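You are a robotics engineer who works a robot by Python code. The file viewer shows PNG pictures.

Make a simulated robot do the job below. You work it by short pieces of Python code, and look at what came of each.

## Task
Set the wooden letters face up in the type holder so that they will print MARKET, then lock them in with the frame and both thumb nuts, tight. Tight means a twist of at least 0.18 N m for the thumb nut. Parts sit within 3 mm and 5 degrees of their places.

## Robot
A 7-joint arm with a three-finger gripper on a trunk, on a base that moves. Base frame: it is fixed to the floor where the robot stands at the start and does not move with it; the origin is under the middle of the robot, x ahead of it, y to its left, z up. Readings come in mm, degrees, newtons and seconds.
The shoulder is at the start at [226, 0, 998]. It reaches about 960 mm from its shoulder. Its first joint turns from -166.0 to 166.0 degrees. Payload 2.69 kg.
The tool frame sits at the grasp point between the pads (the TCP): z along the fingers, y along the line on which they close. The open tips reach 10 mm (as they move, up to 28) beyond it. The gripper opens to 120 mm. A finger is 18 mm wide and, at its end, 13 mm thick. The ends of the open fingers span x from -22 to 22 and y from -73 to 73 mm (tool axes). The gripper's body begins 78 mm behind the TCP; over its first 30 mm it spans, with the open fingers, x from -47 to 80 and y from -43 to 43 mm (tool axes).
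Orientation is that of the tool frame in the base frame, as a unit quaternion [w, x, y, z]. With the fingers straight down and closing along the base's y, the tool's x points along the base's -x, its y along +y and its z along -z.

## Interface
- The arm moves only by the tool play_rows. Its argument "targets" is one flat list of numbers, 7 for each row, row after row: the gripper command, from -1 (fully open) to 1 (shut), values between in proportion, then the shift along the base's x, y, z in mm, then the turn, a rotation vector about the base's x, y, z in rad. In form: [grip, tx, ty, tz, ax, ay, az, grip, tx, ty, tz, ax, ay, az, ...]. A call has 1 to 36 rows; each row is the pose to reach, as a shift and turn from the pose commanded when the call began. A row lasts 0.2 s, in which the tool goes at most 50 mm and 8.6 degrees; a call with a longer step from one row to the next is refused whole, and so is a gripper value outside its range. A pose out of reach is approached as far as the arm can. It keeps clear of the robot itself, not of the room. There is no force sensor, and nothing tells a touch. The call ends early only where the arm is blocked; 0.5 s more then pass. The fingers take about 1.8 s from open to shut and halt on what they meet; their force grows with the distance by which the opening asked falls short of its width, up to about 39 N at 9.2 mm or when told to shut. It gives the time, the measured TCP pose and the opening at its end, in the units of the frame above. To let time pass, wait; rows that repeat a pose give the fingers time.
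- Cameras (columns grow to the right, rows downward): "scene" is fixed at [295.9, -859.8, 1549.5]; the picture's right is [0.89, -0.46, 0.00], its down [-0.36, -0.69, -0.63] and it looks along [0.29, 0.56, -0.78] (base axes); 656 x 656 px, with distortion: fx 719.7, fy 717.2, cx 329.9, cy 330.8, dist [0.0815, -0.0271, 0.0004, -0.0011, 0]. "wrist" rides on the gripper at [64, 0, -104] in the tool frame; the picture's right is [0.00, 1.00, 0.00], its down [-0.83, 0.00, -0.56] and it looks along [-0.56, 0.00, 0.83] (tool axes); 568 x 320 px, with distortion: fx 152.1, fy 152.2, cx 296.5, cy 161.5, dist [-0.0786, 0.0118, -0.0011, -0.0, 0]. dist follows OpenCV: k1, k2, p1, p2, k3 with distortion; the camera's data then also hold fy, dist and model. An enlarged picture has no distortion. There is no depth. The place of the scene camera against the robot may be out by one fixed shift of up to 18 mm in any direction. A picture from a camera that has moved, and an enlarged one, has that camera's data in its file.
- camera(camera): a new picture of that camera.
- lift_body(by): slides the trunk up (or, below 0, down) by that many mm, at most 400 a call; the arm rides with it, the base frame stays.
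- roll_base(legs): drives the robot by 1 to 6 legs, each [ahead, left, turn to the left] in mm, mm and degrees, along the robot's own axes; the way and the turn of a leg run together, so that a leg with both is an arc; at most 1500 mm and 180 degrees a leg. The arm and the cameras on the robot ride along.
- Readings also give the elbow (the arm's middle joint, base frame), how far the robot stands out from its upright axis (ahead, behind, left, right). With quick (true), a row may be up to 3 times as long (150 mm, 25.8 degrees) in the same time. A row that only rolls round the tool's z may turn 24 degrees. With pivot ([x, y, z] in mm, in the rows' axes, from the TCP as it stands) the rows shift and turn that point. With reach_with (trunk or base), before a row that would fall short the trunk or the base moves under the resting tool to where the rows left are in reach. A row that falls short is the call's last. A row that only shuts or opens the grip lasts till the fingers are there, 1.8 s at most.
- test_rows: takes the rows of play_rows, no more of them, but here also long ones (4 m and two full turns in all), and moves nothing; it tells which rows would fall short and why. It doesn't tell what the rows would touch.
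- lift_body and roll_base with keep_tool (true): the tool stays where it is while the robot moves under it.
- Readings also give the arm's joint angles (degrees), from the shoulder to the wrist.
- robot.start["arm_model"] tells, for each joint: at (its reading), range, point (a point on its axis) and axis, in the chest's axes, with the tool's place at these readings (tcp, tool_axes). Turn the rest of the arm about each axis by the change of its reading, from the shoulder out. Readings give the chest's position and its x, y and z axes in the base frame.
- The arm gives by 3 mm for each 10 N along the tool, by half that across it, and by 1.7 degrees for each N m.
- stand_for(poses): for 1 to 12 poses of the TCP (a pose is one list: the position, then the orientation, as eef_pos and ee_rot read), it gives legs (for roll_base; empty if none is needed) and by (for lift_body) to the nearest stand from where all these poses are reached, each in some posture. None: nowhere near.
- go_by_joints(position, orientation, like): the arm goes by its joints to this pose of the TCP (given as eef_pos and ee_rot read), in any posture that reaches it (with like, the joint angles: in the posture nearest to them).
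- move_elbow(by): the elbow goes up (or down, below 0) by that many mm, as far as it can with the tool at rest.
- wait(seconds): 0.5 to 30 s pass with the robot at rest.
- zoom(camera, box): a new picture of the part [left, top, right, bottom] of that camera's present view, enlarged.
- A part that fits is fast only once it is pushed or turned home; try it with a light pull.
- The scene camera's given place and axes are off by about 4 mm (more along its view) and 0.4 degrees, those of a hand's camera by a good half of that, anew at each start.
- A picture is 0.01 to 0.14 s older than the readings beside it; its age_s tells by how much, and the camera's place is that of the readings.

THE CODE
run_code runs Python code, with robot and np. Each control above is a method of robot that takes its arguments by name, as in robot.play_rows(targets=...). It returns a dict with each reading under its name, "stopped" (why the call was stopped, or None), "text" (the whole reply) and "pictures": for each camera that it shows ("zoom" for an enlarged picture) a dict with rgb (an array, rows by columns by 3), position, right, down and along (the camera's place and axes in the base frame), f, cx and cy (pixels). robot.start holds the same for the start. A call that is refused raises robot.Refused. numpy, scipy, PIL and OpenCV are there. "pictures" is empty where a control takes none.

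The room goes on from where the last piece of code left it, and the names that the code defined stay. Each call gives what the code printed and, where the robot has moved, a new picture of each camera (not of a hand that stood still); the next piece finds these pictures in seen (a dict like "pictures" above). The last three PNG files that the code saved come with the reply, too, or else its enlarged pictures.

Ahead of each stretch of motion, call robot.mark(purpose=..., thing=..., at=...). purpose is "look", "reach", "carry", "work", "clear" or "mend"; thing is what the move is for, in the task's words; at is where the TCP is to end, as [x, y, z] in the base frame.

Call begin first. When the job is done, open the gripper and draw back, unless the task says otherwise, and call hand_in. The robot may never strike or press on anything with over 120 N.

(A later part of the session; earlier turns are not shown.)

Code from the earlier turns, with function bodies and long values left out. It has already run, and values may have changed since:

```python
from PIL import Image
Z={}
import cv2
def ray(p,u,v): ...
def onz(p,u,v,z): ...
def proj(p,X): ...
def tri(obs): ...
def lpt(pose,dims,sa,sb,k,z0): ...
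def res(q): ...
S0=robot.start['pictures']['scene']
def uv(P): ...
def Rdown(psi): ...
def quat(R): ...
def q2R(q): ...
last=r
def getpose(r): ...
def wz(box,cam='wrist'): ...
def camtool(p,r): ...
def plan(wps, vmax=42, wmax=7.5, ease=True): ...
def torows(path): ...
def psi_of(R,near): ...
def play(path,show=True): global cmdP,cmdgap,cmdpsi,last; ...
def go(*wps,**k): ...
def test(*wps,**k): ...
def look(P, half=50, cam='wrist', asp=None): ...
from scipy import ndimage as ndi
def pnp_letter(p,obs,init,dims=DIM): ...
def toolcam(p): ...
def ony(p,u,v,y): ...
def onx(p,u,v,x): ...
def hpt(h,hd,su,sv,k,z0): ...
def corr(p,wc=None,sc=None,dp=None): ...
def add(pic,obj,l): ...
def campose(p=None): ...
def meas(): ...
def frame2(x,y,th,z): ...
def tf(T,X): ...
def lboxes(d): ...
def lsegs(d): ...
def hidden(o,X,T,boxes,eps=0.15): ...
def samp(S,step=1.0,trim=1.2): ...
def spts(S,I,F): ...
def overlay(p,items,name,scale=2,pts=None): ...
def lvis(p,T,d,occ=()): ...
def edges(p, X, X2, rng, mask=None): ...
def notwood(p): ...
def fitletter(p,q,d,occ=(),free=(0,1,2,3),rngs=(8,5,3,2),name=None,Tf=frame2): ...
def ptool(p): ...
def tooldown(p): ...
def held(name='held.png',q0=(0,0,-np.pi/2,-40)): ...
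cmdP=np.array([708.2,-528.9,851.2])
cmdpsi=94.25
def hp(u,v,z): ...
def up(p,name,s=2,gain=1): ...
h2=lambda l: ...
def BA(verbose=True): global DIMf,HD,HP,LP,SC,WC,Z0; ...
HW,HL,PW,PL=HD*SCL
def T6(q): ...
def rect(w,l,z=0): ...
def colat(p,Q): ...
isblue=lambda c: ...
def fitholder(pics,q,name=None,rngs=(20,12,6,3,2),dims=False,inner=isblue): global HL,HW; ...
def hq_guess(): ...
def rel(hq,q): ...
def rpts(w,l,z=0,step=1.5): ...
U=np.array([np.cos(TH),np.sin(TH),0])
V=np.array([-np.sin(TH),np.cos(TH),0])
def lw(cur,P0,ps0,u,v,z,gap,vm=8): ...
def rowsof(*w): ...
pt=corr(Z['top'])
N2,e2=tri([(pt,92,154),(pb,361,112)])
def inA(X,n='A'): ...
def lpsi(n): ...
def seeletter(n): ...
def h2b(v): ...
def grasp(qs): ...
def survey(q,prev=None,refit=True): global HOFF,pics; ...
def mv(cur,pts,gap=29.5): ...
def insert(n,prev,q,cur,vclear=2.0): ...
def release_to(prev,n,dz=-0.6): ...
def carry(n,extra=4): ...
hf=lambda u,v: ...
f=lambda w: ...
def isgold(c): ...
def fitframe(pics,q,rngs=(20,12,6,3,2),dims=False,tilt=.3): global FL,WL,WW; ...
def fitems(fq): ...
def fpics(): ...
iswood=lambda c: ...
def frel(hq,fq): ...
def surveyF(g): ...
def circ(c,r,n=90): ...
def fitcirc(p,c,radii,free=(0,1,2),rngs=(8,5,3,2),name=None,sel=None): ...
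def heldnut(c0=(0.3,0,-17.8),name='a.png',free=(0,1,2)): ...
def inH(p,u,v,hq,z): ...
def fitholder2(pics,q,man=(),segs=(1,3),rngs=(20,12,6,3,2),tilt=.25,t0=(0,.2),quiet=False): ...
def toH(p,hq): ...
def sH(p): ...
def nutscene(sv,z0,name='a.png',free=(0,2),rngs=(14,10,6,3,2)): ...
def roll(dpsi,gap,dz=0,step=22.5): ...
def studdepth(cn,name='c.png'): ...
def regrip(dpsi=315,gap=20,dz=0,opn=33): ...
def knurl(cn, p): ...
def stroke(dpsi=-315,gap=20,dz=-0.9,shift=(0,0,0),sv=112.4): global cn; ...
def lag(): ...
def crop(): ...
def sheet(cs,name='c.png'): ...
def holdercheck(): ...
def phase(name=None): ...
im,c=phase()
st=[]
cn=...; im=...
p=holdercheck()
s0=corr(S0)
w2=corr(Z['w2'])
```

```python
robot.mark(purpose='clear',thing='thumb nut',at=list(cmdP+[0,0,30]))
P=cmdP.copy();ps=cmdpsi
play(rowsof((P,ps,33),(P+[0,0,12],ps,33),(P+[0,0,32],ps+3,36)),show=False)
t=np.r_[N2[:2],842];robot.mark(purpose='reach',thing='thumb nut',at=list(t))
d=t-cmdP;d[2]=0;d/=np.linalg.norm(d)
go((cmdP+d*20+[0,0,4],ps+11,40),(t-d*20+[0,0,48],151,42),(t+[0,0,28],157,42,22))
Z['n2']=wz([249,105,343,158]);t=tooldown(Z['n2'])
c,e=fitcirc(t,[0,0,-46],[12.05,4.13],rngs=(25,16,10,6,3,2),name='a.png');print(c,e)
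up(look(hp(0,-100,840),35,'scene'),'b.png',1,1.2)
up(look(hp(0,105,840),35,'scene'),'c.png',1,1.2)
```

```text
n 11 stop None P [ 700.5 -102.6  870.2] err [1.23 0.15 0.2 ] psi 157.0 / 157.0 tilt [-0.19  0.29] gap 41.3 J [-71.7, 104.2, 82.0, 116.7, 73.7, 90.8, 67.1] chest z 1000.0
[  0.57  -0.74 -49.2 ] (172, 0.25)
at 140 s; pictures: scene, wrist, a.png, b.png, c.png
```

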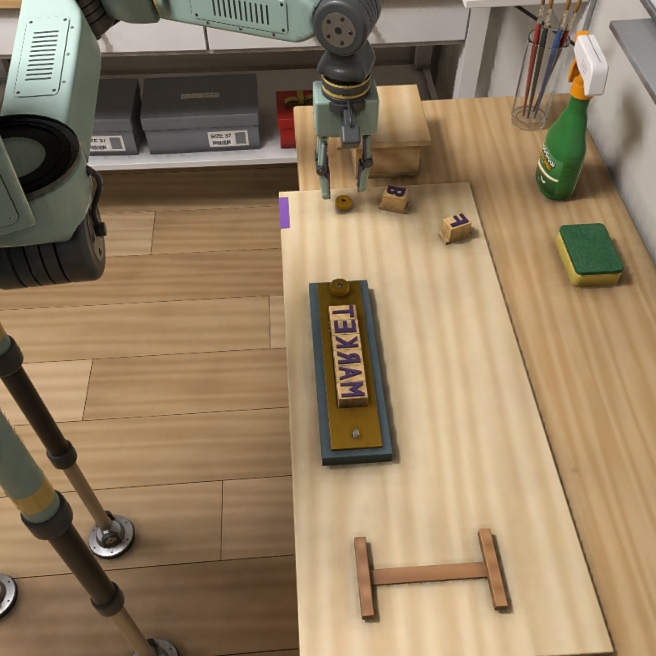

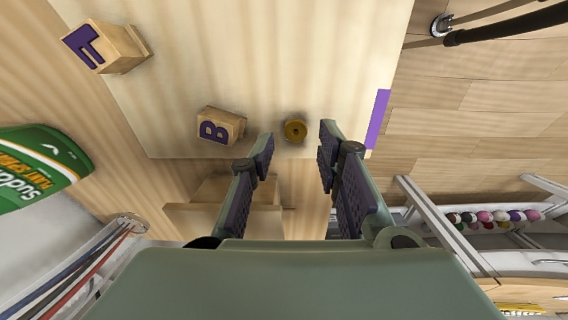

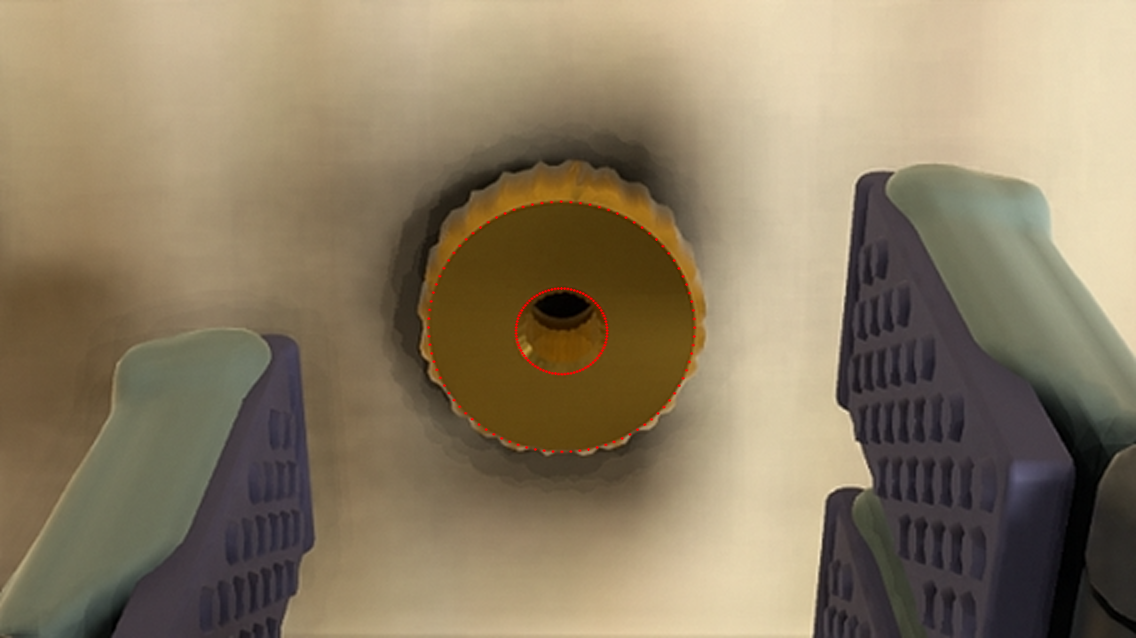

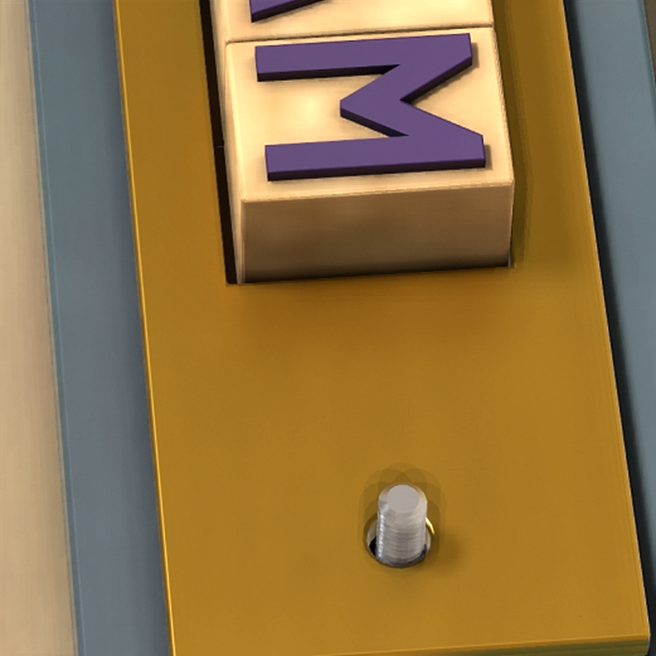

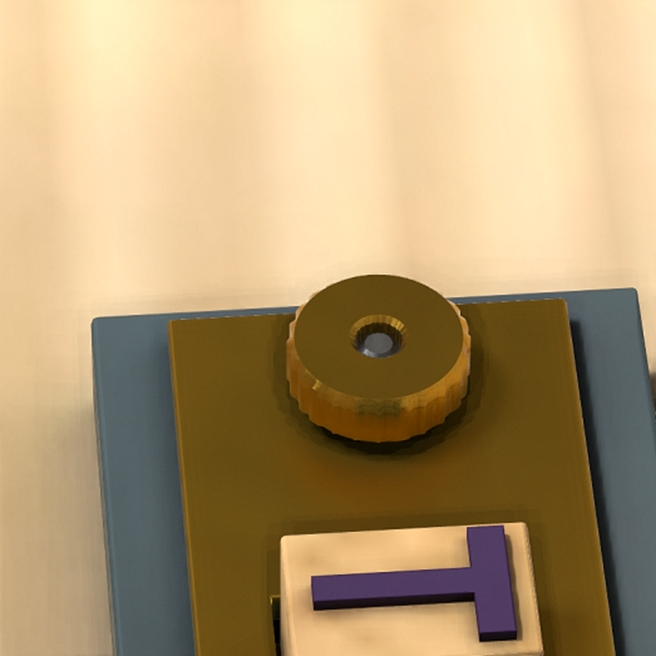

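```python
pS=sH(look(hp(0,-100,840),35,'scene'));o,d=ray(pS,402,499);STN=o+d*(16-o[2])/d[2];print('near stud by the scene camera',STN)
d=h2b([-0.15-0.4,-0.74-0.2,-47.5+18.0]);P=cmdP.copy();ps=cmdpsi
play(rowsof((P+d*[1,1,.45],ps,39),(P+d*[1,1,.85],ps,36),(P+d,ps,34),(P+d,ps,20)))
cn=heldnut(name='b.png')
assert 23.5<last['finger_gap']<26.5 and -21<cn[2]<-16
t=hp(0,-112.4,884);robot.mark(purpose='carry',thing='thumb nut',at=list(hp(0,-112.4,869)))
P=cmdP.copy();d=t-P;d[2]=0;d/=np.linalg.norm(d)
wps=[(P+[0,0,25],160,20,25),(np.r_[(P+d*40)[:2],900],176,20),(np.r_[(t-d*12)[:2],902],296,20),(t,308,20,10)]
test(*wps);go(*wps);print(last['text'])
up(look(hp(0,-112.4,845),25,'scene'),'c.png',1,1.2)
```

```text
near stud by the scene camera [  -0.04 -112.6    16.  ]
n 4 stop None P [ 700.2 -102.4  842.1] err [0.28 1.22 1.6 ] psi 157.0 / 157.0 tilt [-0.09  0.35] gap 25.0 J [-71.3, 102.4, 85.2, 117.8, 76.9, 88.6, 66.3] chest z 999.9
nut top in hand [  0.85   0.23 -19.34] (179, 0.28)
every row is in reach
n 22 stop None P [ 518.  -479.6  883.5] err [ 1.97  0.42 -0.5 ] psi 308.28 / 308.0 tilt [-0.18 -0.18] gap 24.5 J [-15.0, 109.9, 79.6, 125.5, 67.8, 86.4, -149.8] chest z 999.7
t: 146.2
eef_pos: [518.0, -479.6, 883.5]
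ee_rot: [0.001, 0.945, 0.328, -0.002]
finger_gap: 24.5
joint angles: [-15.0, 109.9, 79.6, 125.5, 67.8, 86.4, -149.8]
elbow: [617.7, -130.2, 1127.5]
joints allow a turn about the tool's z of: [330.0, -20.0]
trunk travel left (down, up): [-575.0, 38.0]
robot x, y, heading: [56.3, -188.4, -0.1]
stands out: [634.0, 306.0, 306.0, 343.0]
chest position: [185.6, -188.0, 999.7]
chest axes: [[1.0, 0.0031, -0.0001], [-0.0031, 1.0, 0.0002], [0.0001, -0.0002, 1.0]]
at 146 s; pictures: scene, wrist, b.png, c.png
```

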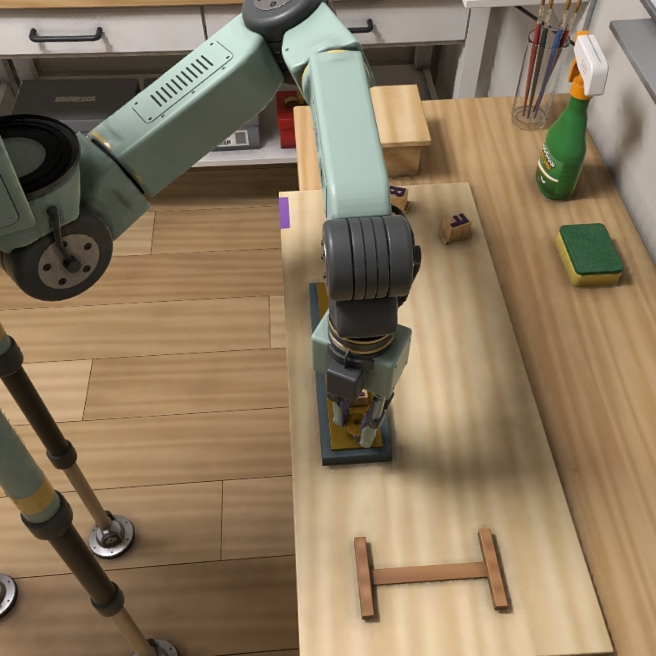

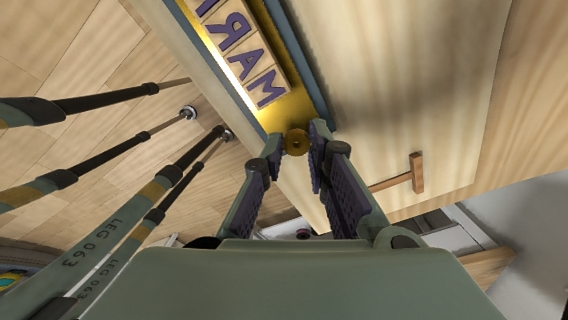

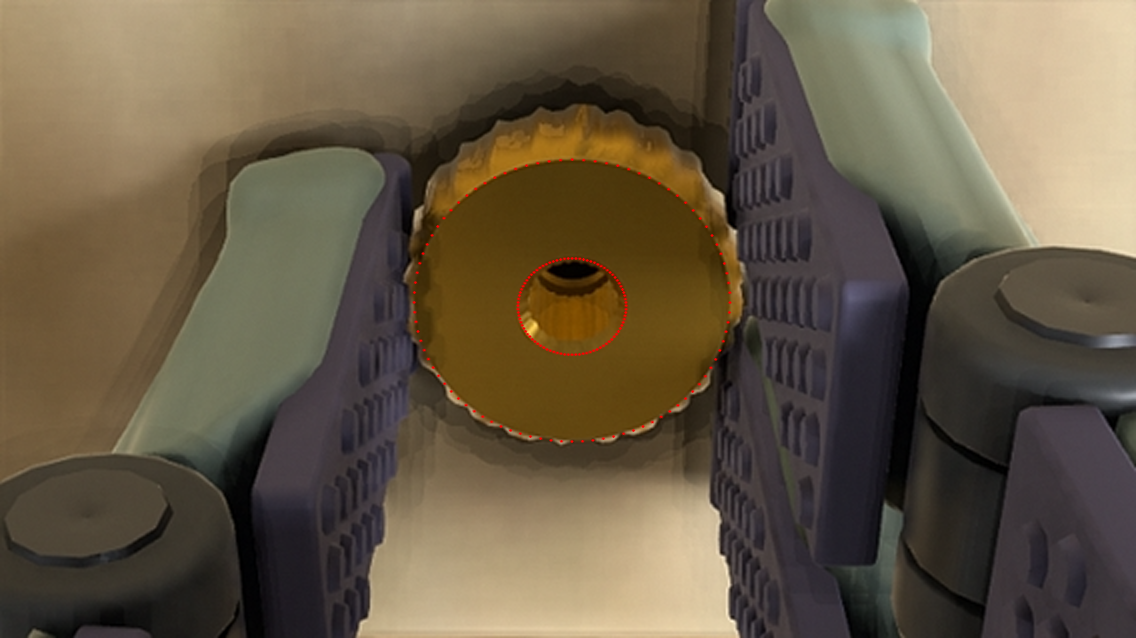

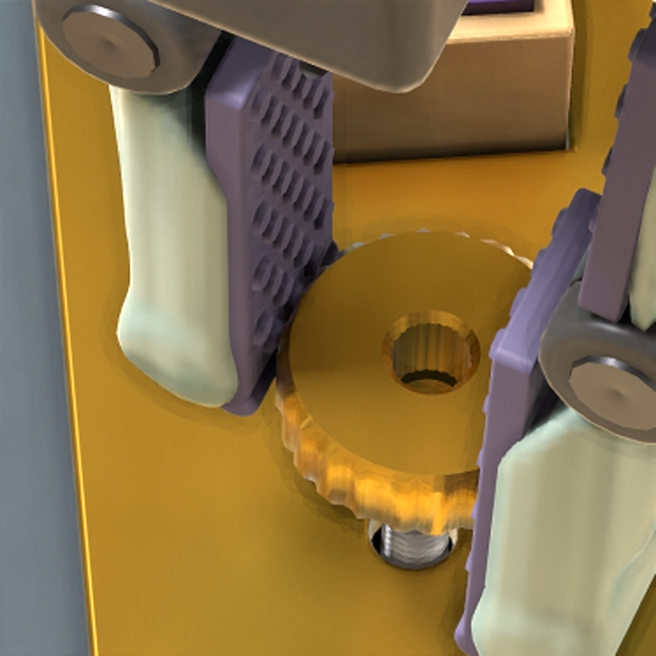

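```python
cn=heldnut(cn,name='c.png')
pa=tooldown(wz([216,60,376,150]));pb=tooldown(wz([170,0,360,107]))
g=hq_guess()+[.8,0,0,-1.5,0,.2]
hq=fitholder2([pa,pb],g,[],segs=(1,3),rngs=(14,8,5,3,2)) if False else g
# side edges give u, yaw and height; the M's top face gives v
def fit_sides_M(hq,pics,pm):
    for it in range(2):
        S=rect(HW,HL);I,F=samp(S,1.5,2);Xl=spts(S,I,F);Xl2=spts(S,I,F+.001)
        for rng in((14,8,5,3,2) if it==0 else (3,2)):
            E=[];T=T6(hq)
            for p in pics:
                X=tf(T,Xl);e,n,ok=edges(p,X,tf(T,Xl2),rng);ok&=((X-p['position'])@p['along']>20)&np.isin(I,(1,))
                c1,c2=colat(p,e+4*n),colat(p,e-4*n);ok&=(isblue(c1)&iswood(c2))|(isblue(c2)&iswood(c1));E.append((e,n,ok))
        return E
up(pa,'a.png');up(pb,'b.png')
s2=sH(look(hp(0,-112.4,845),25,'scene'))
c2,e=fitcirc(s2,[0,-112.4,36.3],[12.05,4.13],free=(0,1),rngs=(14,10,6,3,2));print('scene',c2,e)
```

```text
nut top in hand [  0.82   0.33 -19.5 ] (179, 0.28)
scene [   0.48 -112.9    36.3 ] (153, 0.44)
at 146 s; pictures: c.png, a.png, b.png
```

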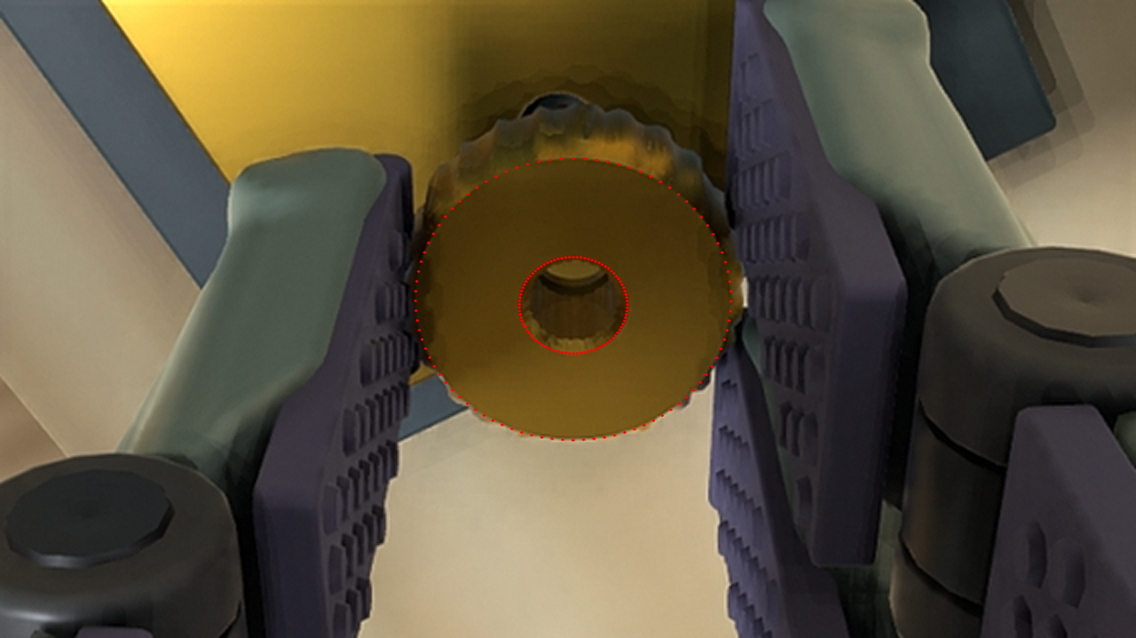

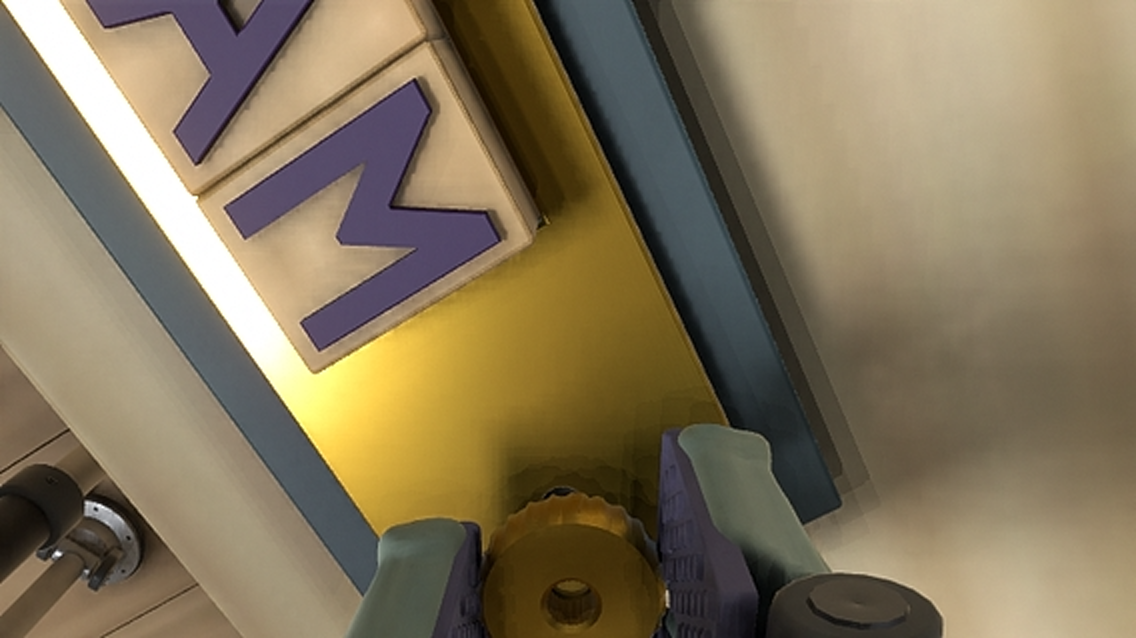

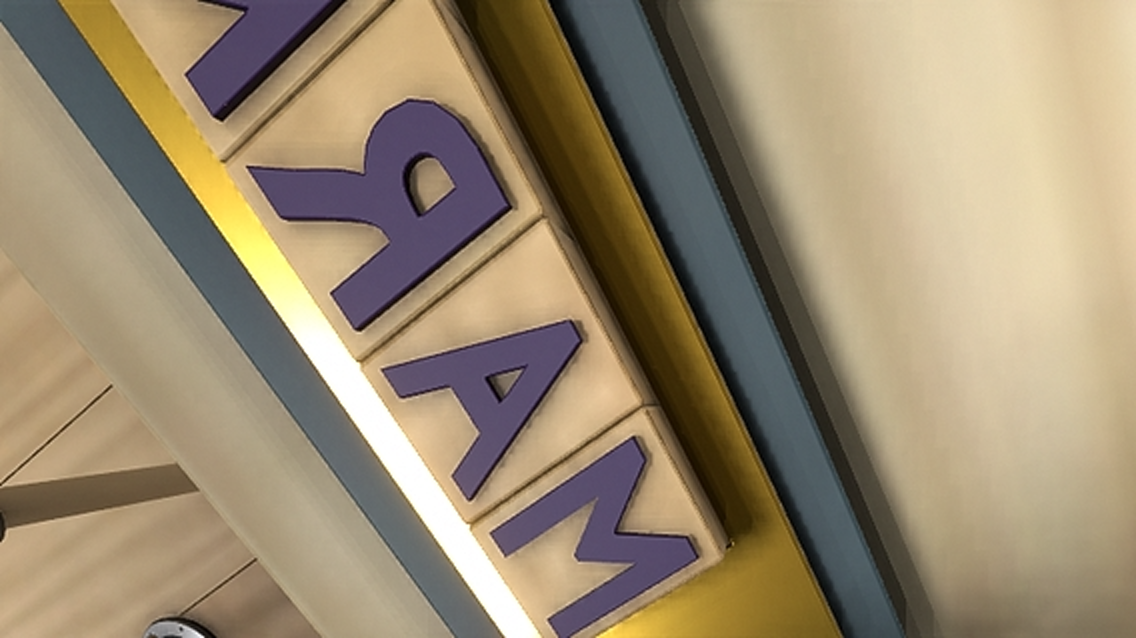

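```python
pc=tooldown(wz([249,120,343,173]))
man=[(pc,np.array([HW/2,-HL/2,0]),hf(1059,128))]
hq=fitholder2([pa,pb,pc],g,[],segs=(1,2,3),rngs=(14,8,5,3,2))
hq=fitholder2([pa,pb,pc],hq,man,segs=(1,2,3),rngs=(6,3,2))
nw=tf(np.linalg.inv(T6(hq)),cn);print('wrist',nw)
pw=toH(pc,hq);X,e=tri([(s2,*proj(s2,c2)[0]),(pw,*proj(pw,nw)[0])]);print('tri',X,e)
overlay(pc,[(tf(T6(hq),rpts(HW,HL)),(255,0,0)),(tf(T6(hq),circ([-.6,-112.4,5.5],4.4)),(0,255,0))],'b.png')
```

```text
holder fit [-98.68 -54.42   2.07 -55.21  -0.03   0.22] [array([ 0, 34,  3, 50]), array([ 0, 36,  0, 63]), array([ 0, 19,  8,  8])] []
holder fit [-98.63 -54.37   2.07 -55.18  -0.01   0.23] [array([ 0, 33,  3, 50]), array([ 0, 36,  0, 63]), array([ 0, 19,  8,  8])] [array([-0.11, -0.43])]
wrist [   0.4  -113.37   36.09]
tri [   0.49 -113.1    36.64] [0.05, 0.05]
at 146 s; pictures: b.png
```

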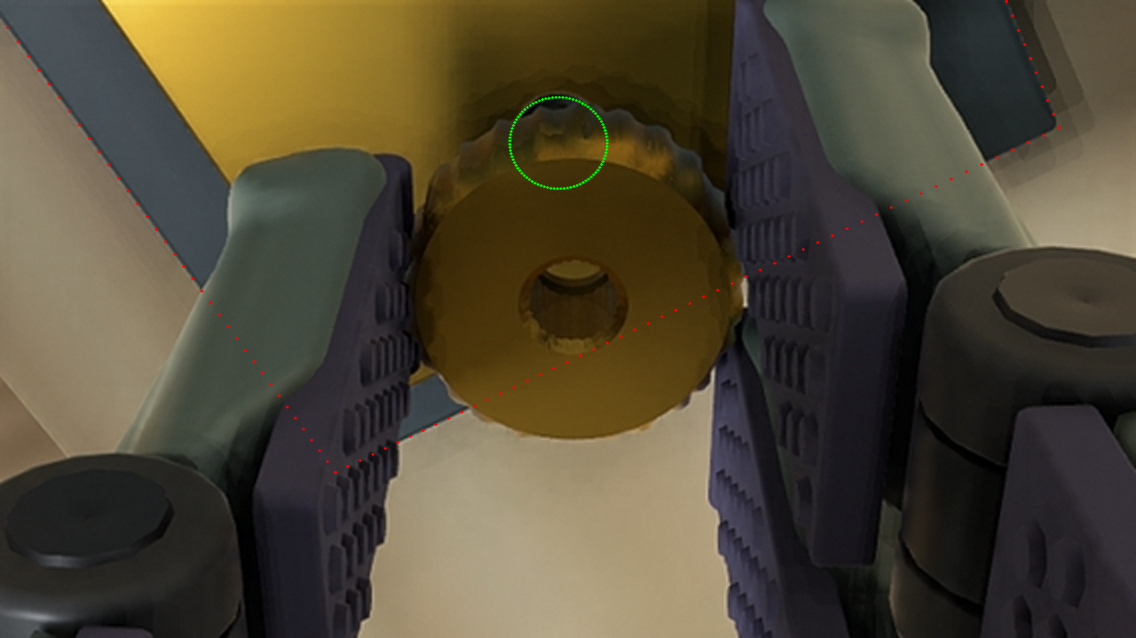

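```python
SV=-112.55
P=cmdP-U*.5+V*.65;ps=cmdpsi
play(rowsof(*[(P+[0,0,-z],ps,20) for z in(4,7,9,11.5)]))
c=nutscene(SV,25);cn=heldnut(cn,'c.png')
assert c[2]<27.3 and abs(c[0])<.9
P=cmdP.copy()
play(rowsof(*[(P+[0,0,-z],ps,20) for z in(2.5,4.8)]))
c=nutscene(SV,21.5);cn=heldnut(cn,'c.png')
```

```text
n 4 stop None P [ 517.8 -480.3  872.2] err [ 1.98 -1.08 -0.3 ] psi 308.28 / 308.0 tilt [-0.18 -0.18] gap 24.5 J [-15.0, 109.3, 81.0, 126.2, 69.1, 85.4, -149.9] chest z 999.8
nut top (scene) [   0.47 -112.55   25.39] (152, 0.49)
nut top in hand [  0.77   0.32 -19.39] (179, 0.32)
n 2 stop None P [ 516.6 -480.   868.6] err [ 0.78 -0.78  0.9 ] psi 308.28 / 308.0 tilt [-0.18 -0.18] gap 24.5 J [-15.0, 109.2, 81.5, 126.5, 69.5, 85.1, -150.1] chest z 999.9
nut top (scene) [  -0.22 -112.55   21.53] (155, 0.46)
nut top in hand [  0.84   0.32 -19.65] (178, 0.34)
at 148 s; pictures: scene, wrist, a.png, c.png
```

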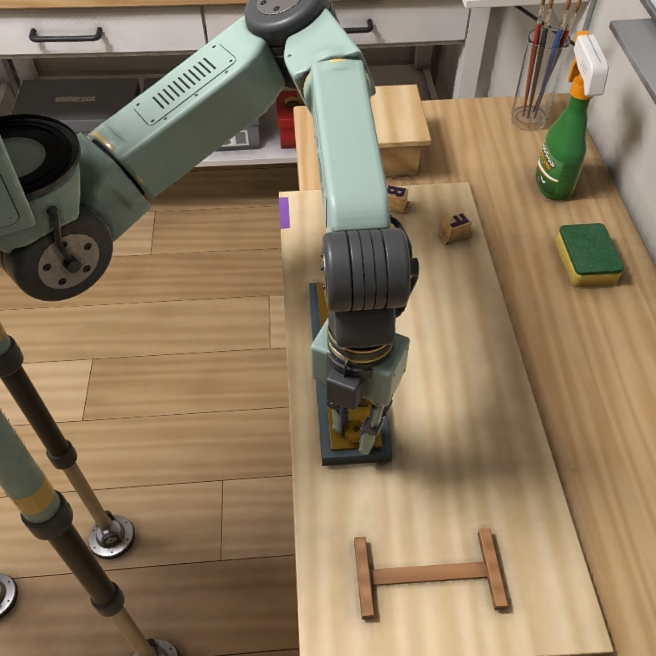

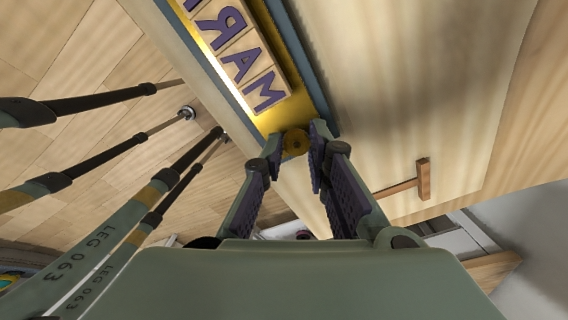

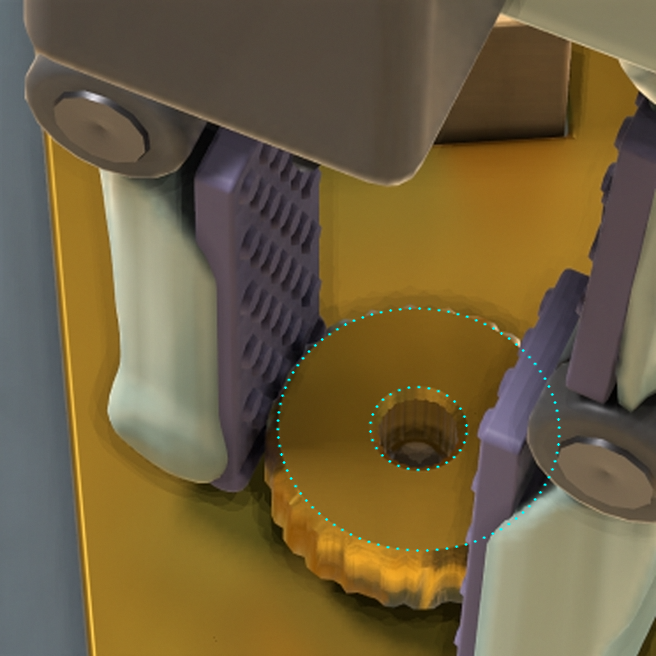

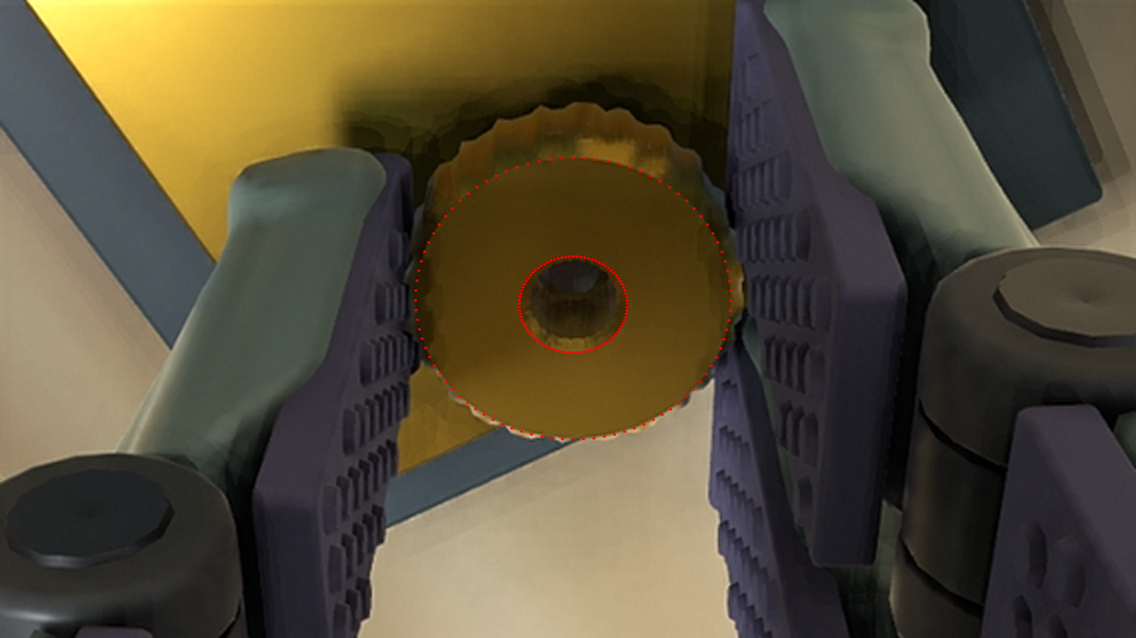

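```python
robot.mark(purpose='work',thing='thumb nut',at=list(cmdP+[0,0,-3.5]))
play(roll(-315,20,-1.2))
c=nutscene(SV,20.7);cn=heldnut(cn,'c.png');print(lag())
```

```text
n 14 stop None P [ 516.4 -479.8  869.2] err [ 0.58 -0.58  2.7 ] psi -6.97 / -7.0 tilt [-0.09 -0.08] gap 24.5 J [-11.6, 94.1, 74.3, 126.4, 77.1, 99.9, 160.5] chest z 997.2
nut top (scene) [  -0.29 -112.55   20.84] (150, 0.42)
nut top in hand [  0.55   0.3  -19.27] (176, 0.38)
(np.float64(0.029238501956033502), np.float64(0.34439607304355047))
at 151 s; pictures: scene, wrist, a.png, c.png
```

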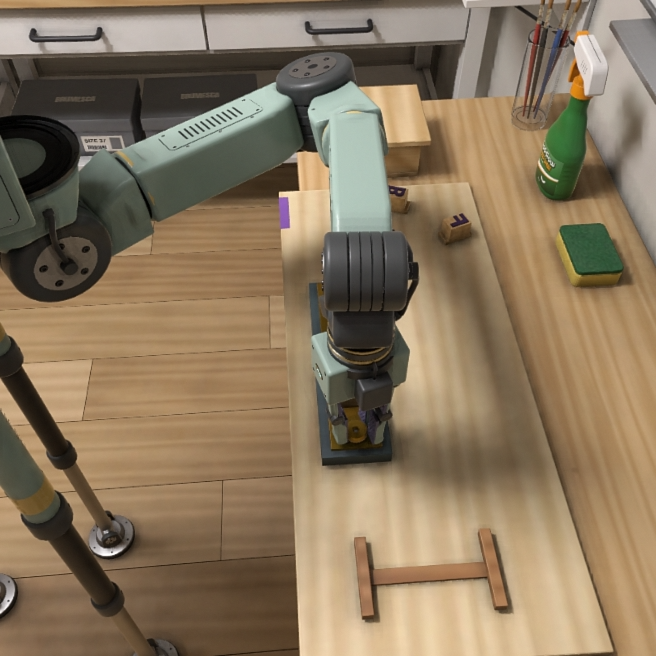

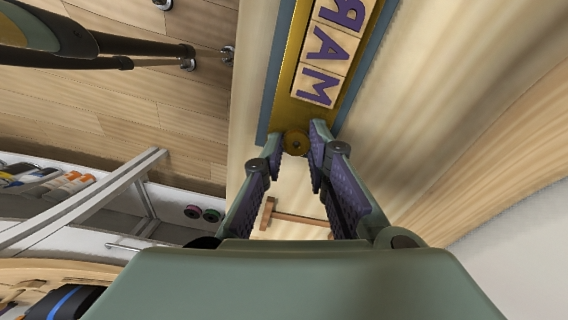

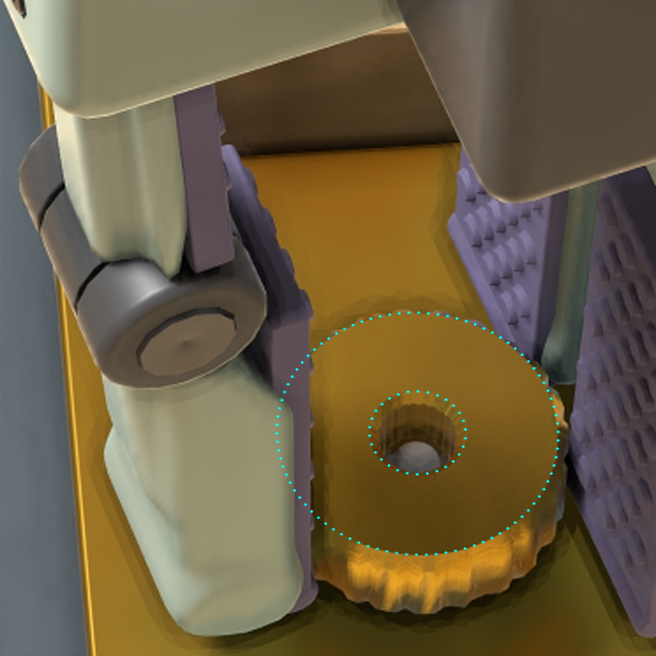

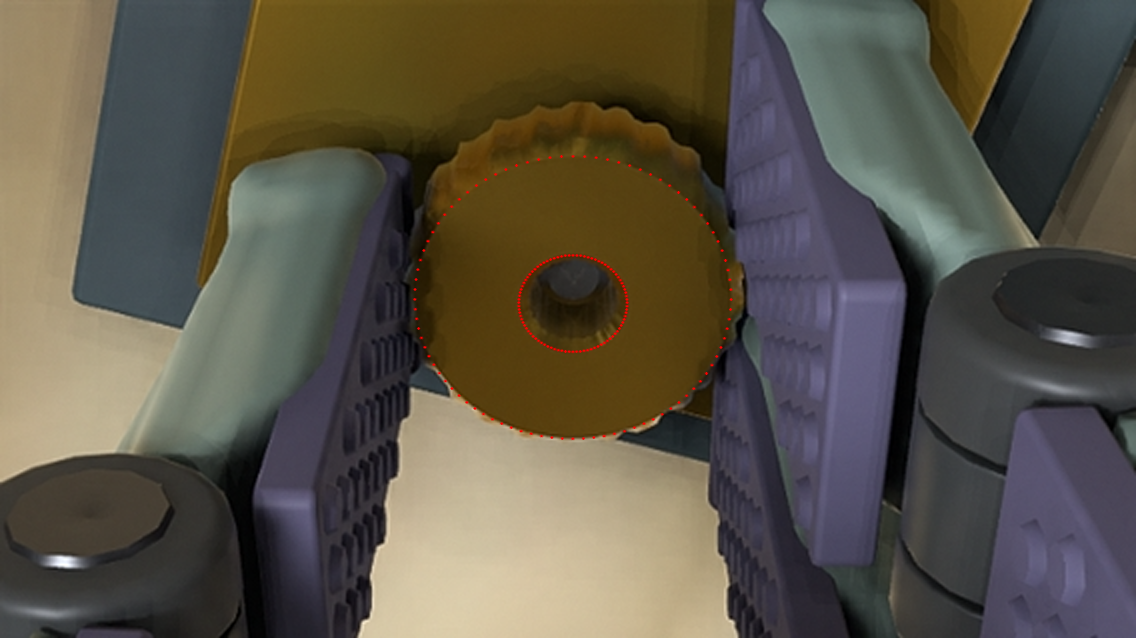

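```python
regrip(dz=0.7,opn=32)
c=nutscene(SV,20.7);cn=heldnut((.8,.3,-18),'b.png')
sh=np.clip([cn[0]-0.55+ (cn[2]+18)*.5,cn[1]-0.2,0],-1,1);print(sh)
c=stroke(dz=-0.85,shift=sh,sv=SV);print(lag())
```

```text
nut top (scene) [  -0.25 -112.55   20.75] (165, 0.46)
nut top in hand [  0.89  -0.01 -19.47] (177, 0.26)
[-0.39 -0.21  0.  ]
start [  0.97   0.29 -19.34] 24.6
n 14 stop None P [ 516.  -480.4  867.2] err [-0.   -1.58  0.85] psi -7.06 / -7.0 tilt [-0.15  0.17] gap 24.4 J [-11.2, 93.4, 73.9, 126.3, 77.4, 100.8, 160.4] chest z 995.7
end [  0.58   0.32 -19.38]
nut top (scene) [  -0.3  -112.55   20.17] (145, 0.39)
(np.float64(-0.05659854254665486), np.float64(0.25381214707550104))
at 160 s; pictures: scene, wrist, b.png, c.png, a.png
```

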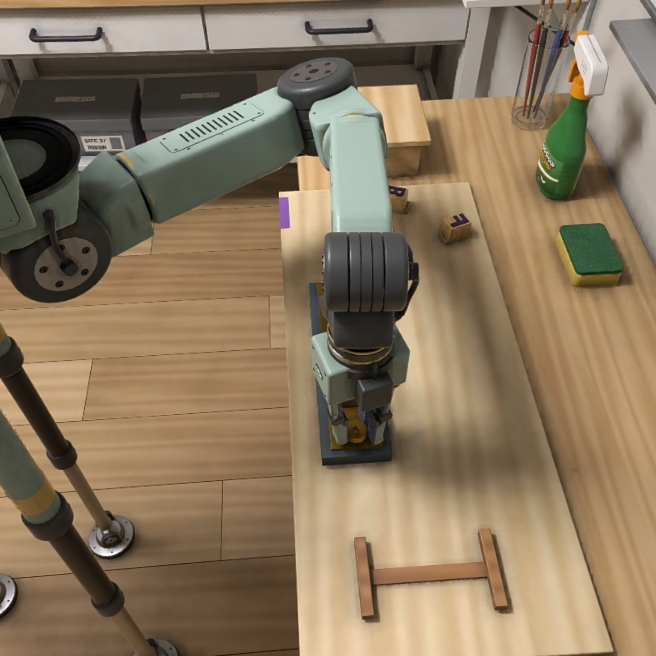

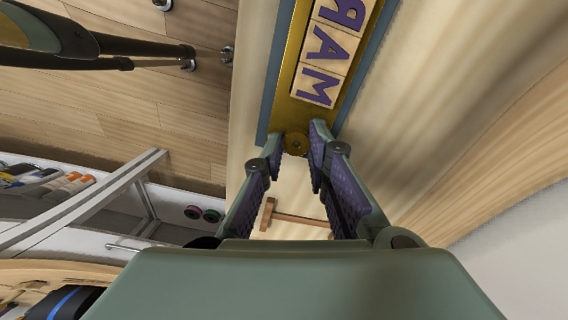

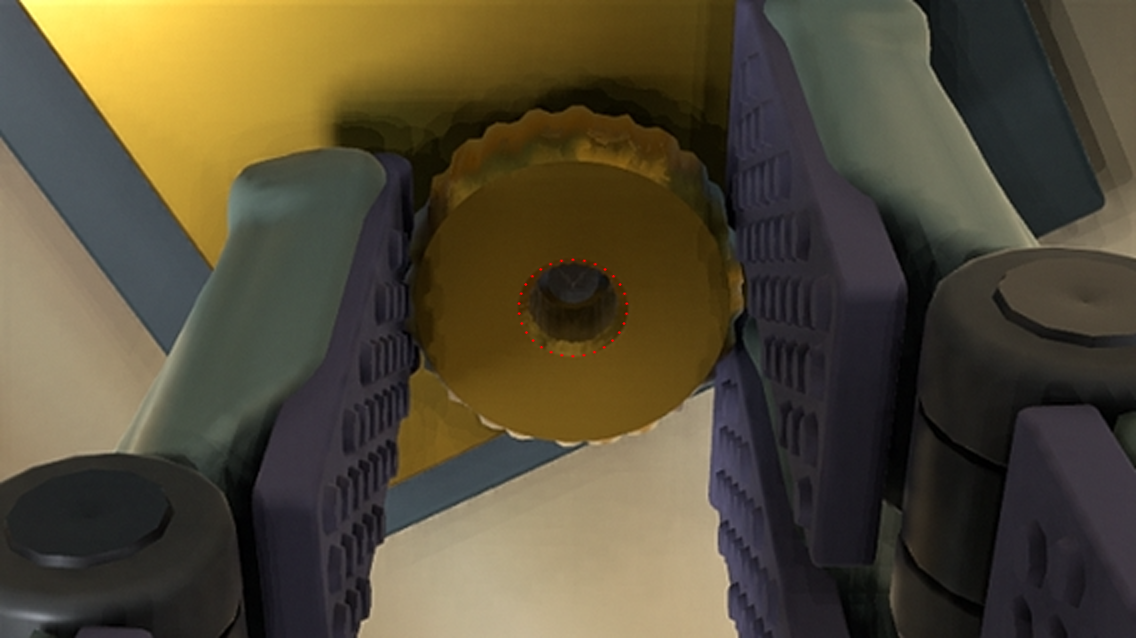

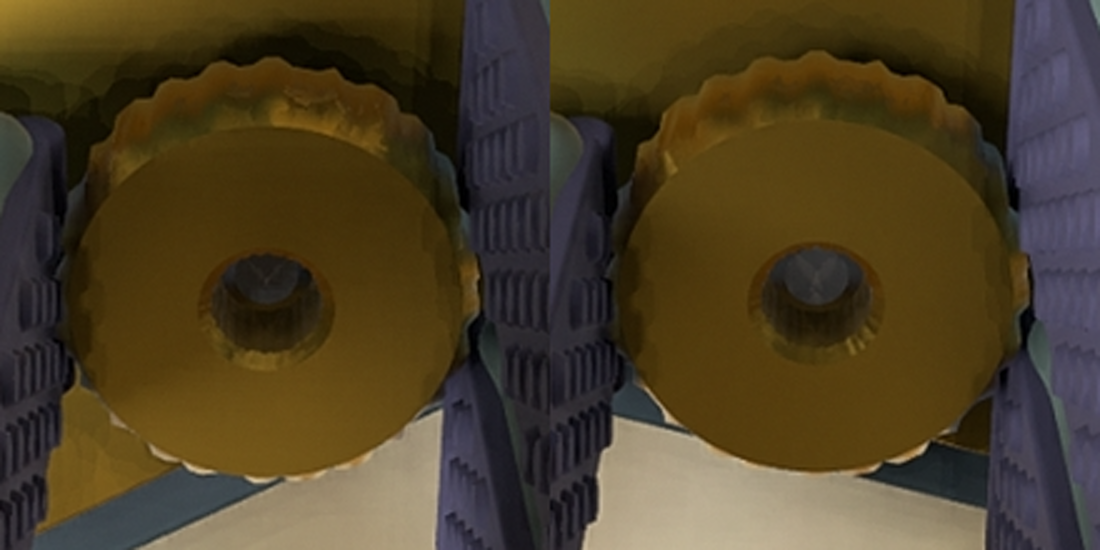

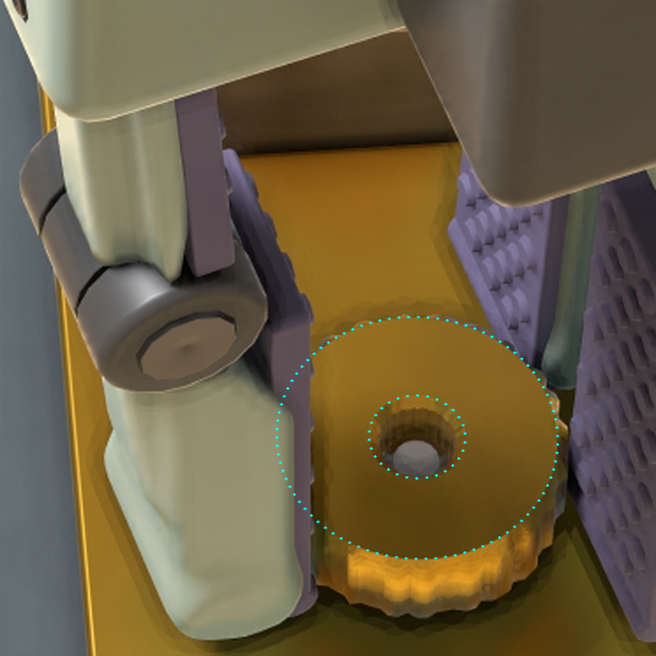

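```python
regrip(dz=-0.7,opn=32)
c=nutscene(SV,20)
c=stroke(dz=-0.85,sv=SV);l=lag();print(l)
assert np.mean(l)<0.5
regrip(dz=0,opn=32)
c=nutscene(SV,19.2)
c=stroke(dz=-0.85,sv=SV);print(lag())
```

```text
nut top (scene) [  -0.27 -112.55   20.09] (160, 0.44)
start [  1.45   0.25 -17.74] 24.8
n 14 stop None P [ 516.  -479.7  865. ] err [-0.   -0.88  0.2 ] psi -6.97 / -7.0 tilt [-0.32  0.02] gap 24.8 J [-11.9, 94.5, 75.4, 126.6, 77.3, 98.8, 160.9] chest z 999.0
end [  0.61   0.26 -17.95]
nut top (scene) [  -0.39 -112.55   19.48] (153, 0.42)
(np.float64(0.02923850195602995), np.float64(0.261839452695674))
nut top (scene) [  -0.33 -112.55   19.4 ] (156, 0.34)
start [  1.65   0.21 -17.71] 24.8
n 14 stop None P [ 517.1 -478.7  864.9] err [1.1  0.12 0.95] psi -6.97 / -7.0 tilt [-0.41 -0.06] gap 24.8 J [-12.1, 94.6, 75.3, 126.7, 77.1, 98.6, 160.8] chest z 998.9
end [  0.73   0.27 -17.8 ]
nut top (scene) [  -0.51 -112.55   18.76] (147, 0.36)
(np.float64(0.02923850195603528), np.float64(0.37275880942387385))
at 176 s; pictures: scene, wrist, b.png, c.png, a.png
```

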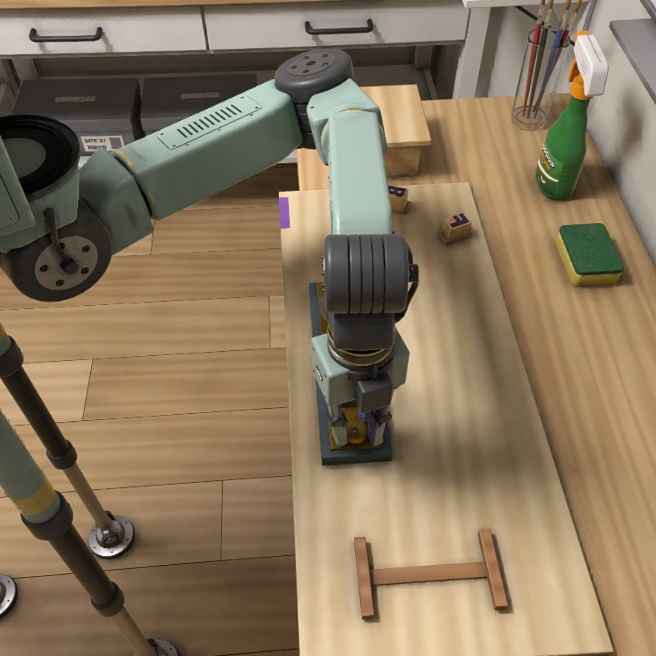

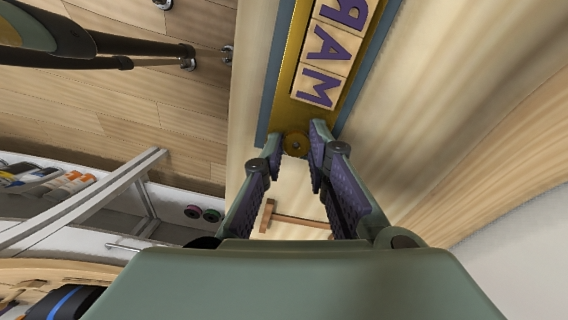

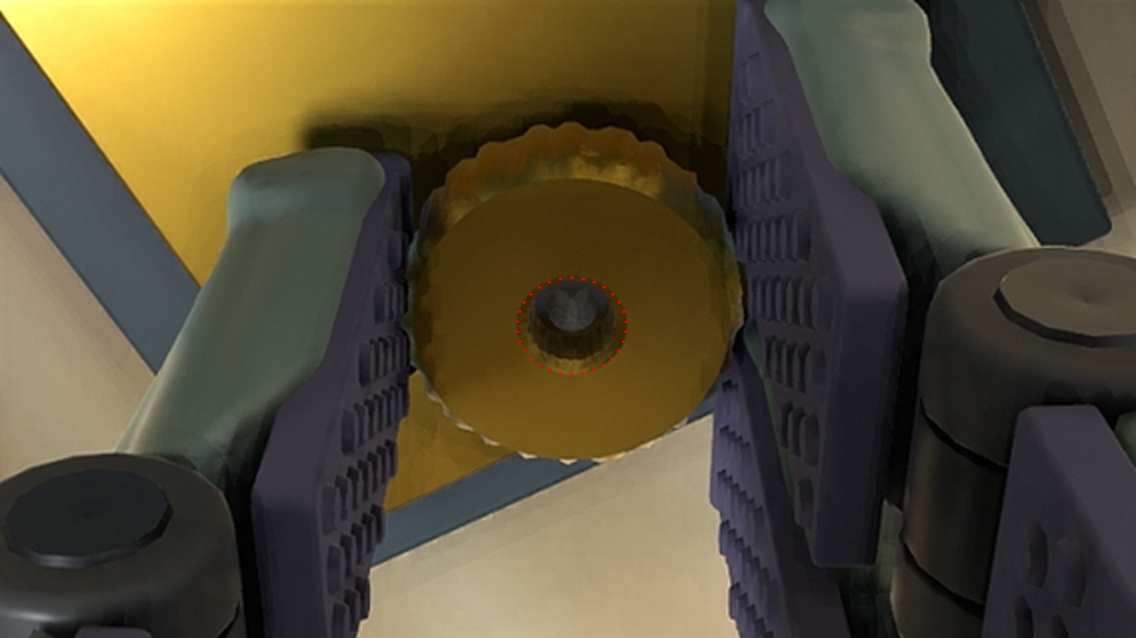

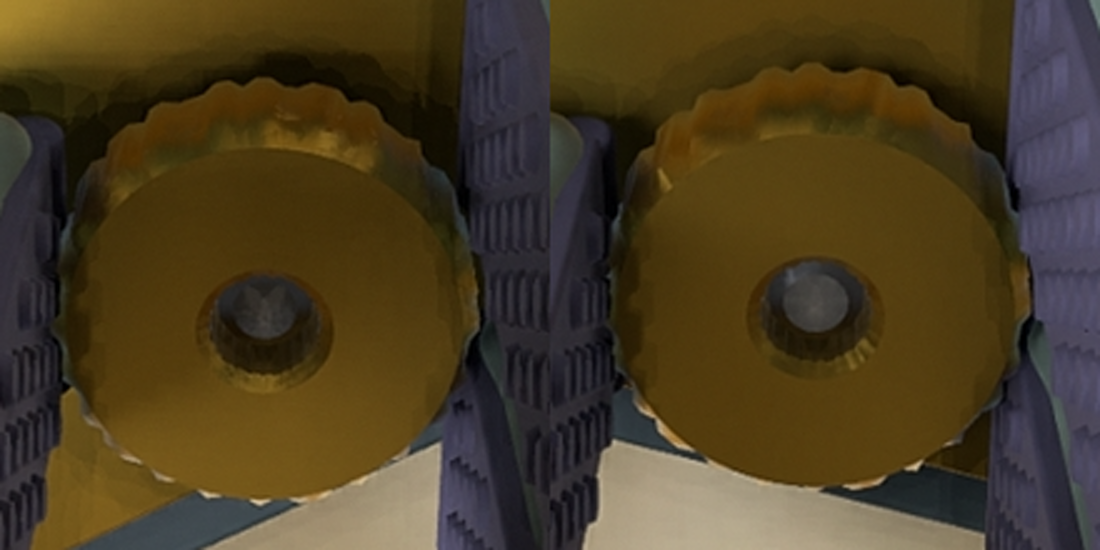

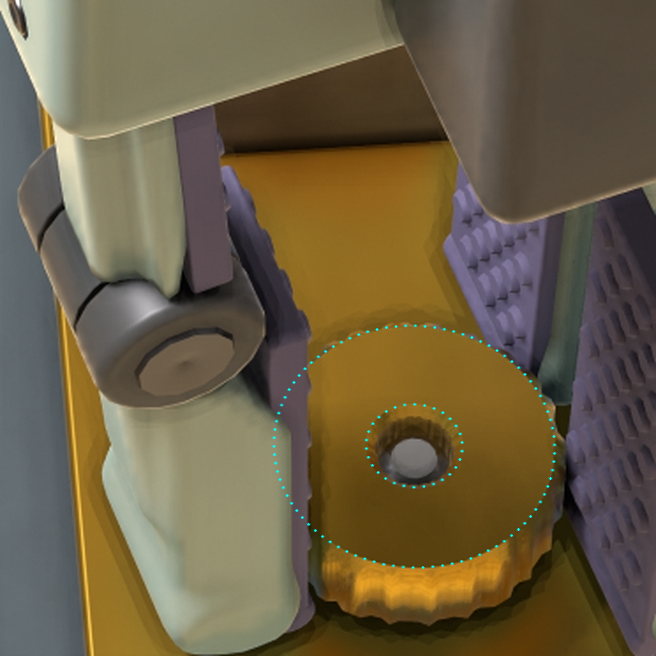

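```python
regrip(dz=0.3,opn=32)
c=nutscene(SV,18.7);cn=heldnut((1.2,.3,-18),'b.png')
sh=np.clip([cn[0]-0.65+(cn[2]+18)*.5,cn[1]-0.2,0],-1,1);print(sh)
play([np.r_[cmdP+h2b(sh),cmdpsi,10]],show=False)
st=[];im,cn=phase();st.append(im);print('lag',lag(),cn,last['finger_gap'])
for d_ in(-189,-42,-42,-42):
    play(roll(d_,10,d_/360,step=21 if d_<-100 else 14));im,cn=phase();st.append(im);l=lag();print('lag',l,cn)
    if np.mean(l)>0.55:break
Image.fromarray(cv2.resize(np.vstack(st),None,fx=3,fy=1.5)).save('b.png')
p=holdercheck();c=nutscene(SV,18)
```

```text
nut top (scene) [  -0.45 -112.55   18.71] (156, 0.33)
nut top in hand [  1.37   0.79 -18.68] (175, 0.47)
[0.39 0.59 0.  ]
lag (np.float64(0.4286237236499346), np.float64(0.6507646760282455)) [  1.05   0.25 -18.35] 24.7
n 9 stop None P [ 515.9 -479.9  863.6] err [-0.16 -0.38 -0.12] psi 118.96 / 119.0 tilt [-0.05 -0.25] gap 24.7 J [-12.1, 95.3, 75.4, 126.7, 76.9, 98.2, 34.9] chest z 996.6
lag (np.float64(-0.0379312529391882), np.float64(0.22798808302162854)) [  0.63   0.29 -17.95]
n 3 stop None P [ 515.4 -479.5  863.6] err [-0.66  0.02 -0.01] psi 77.71 / 77.0 tilt [-0.24 -0.09] gap 25.0 J [-11.9, 94.6, 75.5, 126.6, 77.2, 98.6, 76.1] chest z 999.3
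lag (np.float64(0.7120084716587485), np.float64(1.0414302107506472)) [  0.9    0.21 -17.85]
holder corner shifts, px of 0.4 mm [(np.float64(-0.5), np.float64(-1.75)), (np.float64(-2.0), np.float64(-2.0)), (np.float64(-2.25), np.float64(-2.25))]
nut top (scene) [  -0.54 -112.55   18.22] (80, 0.37)
at 184 s; pictures: scene, wrist, b.png, a.png
```

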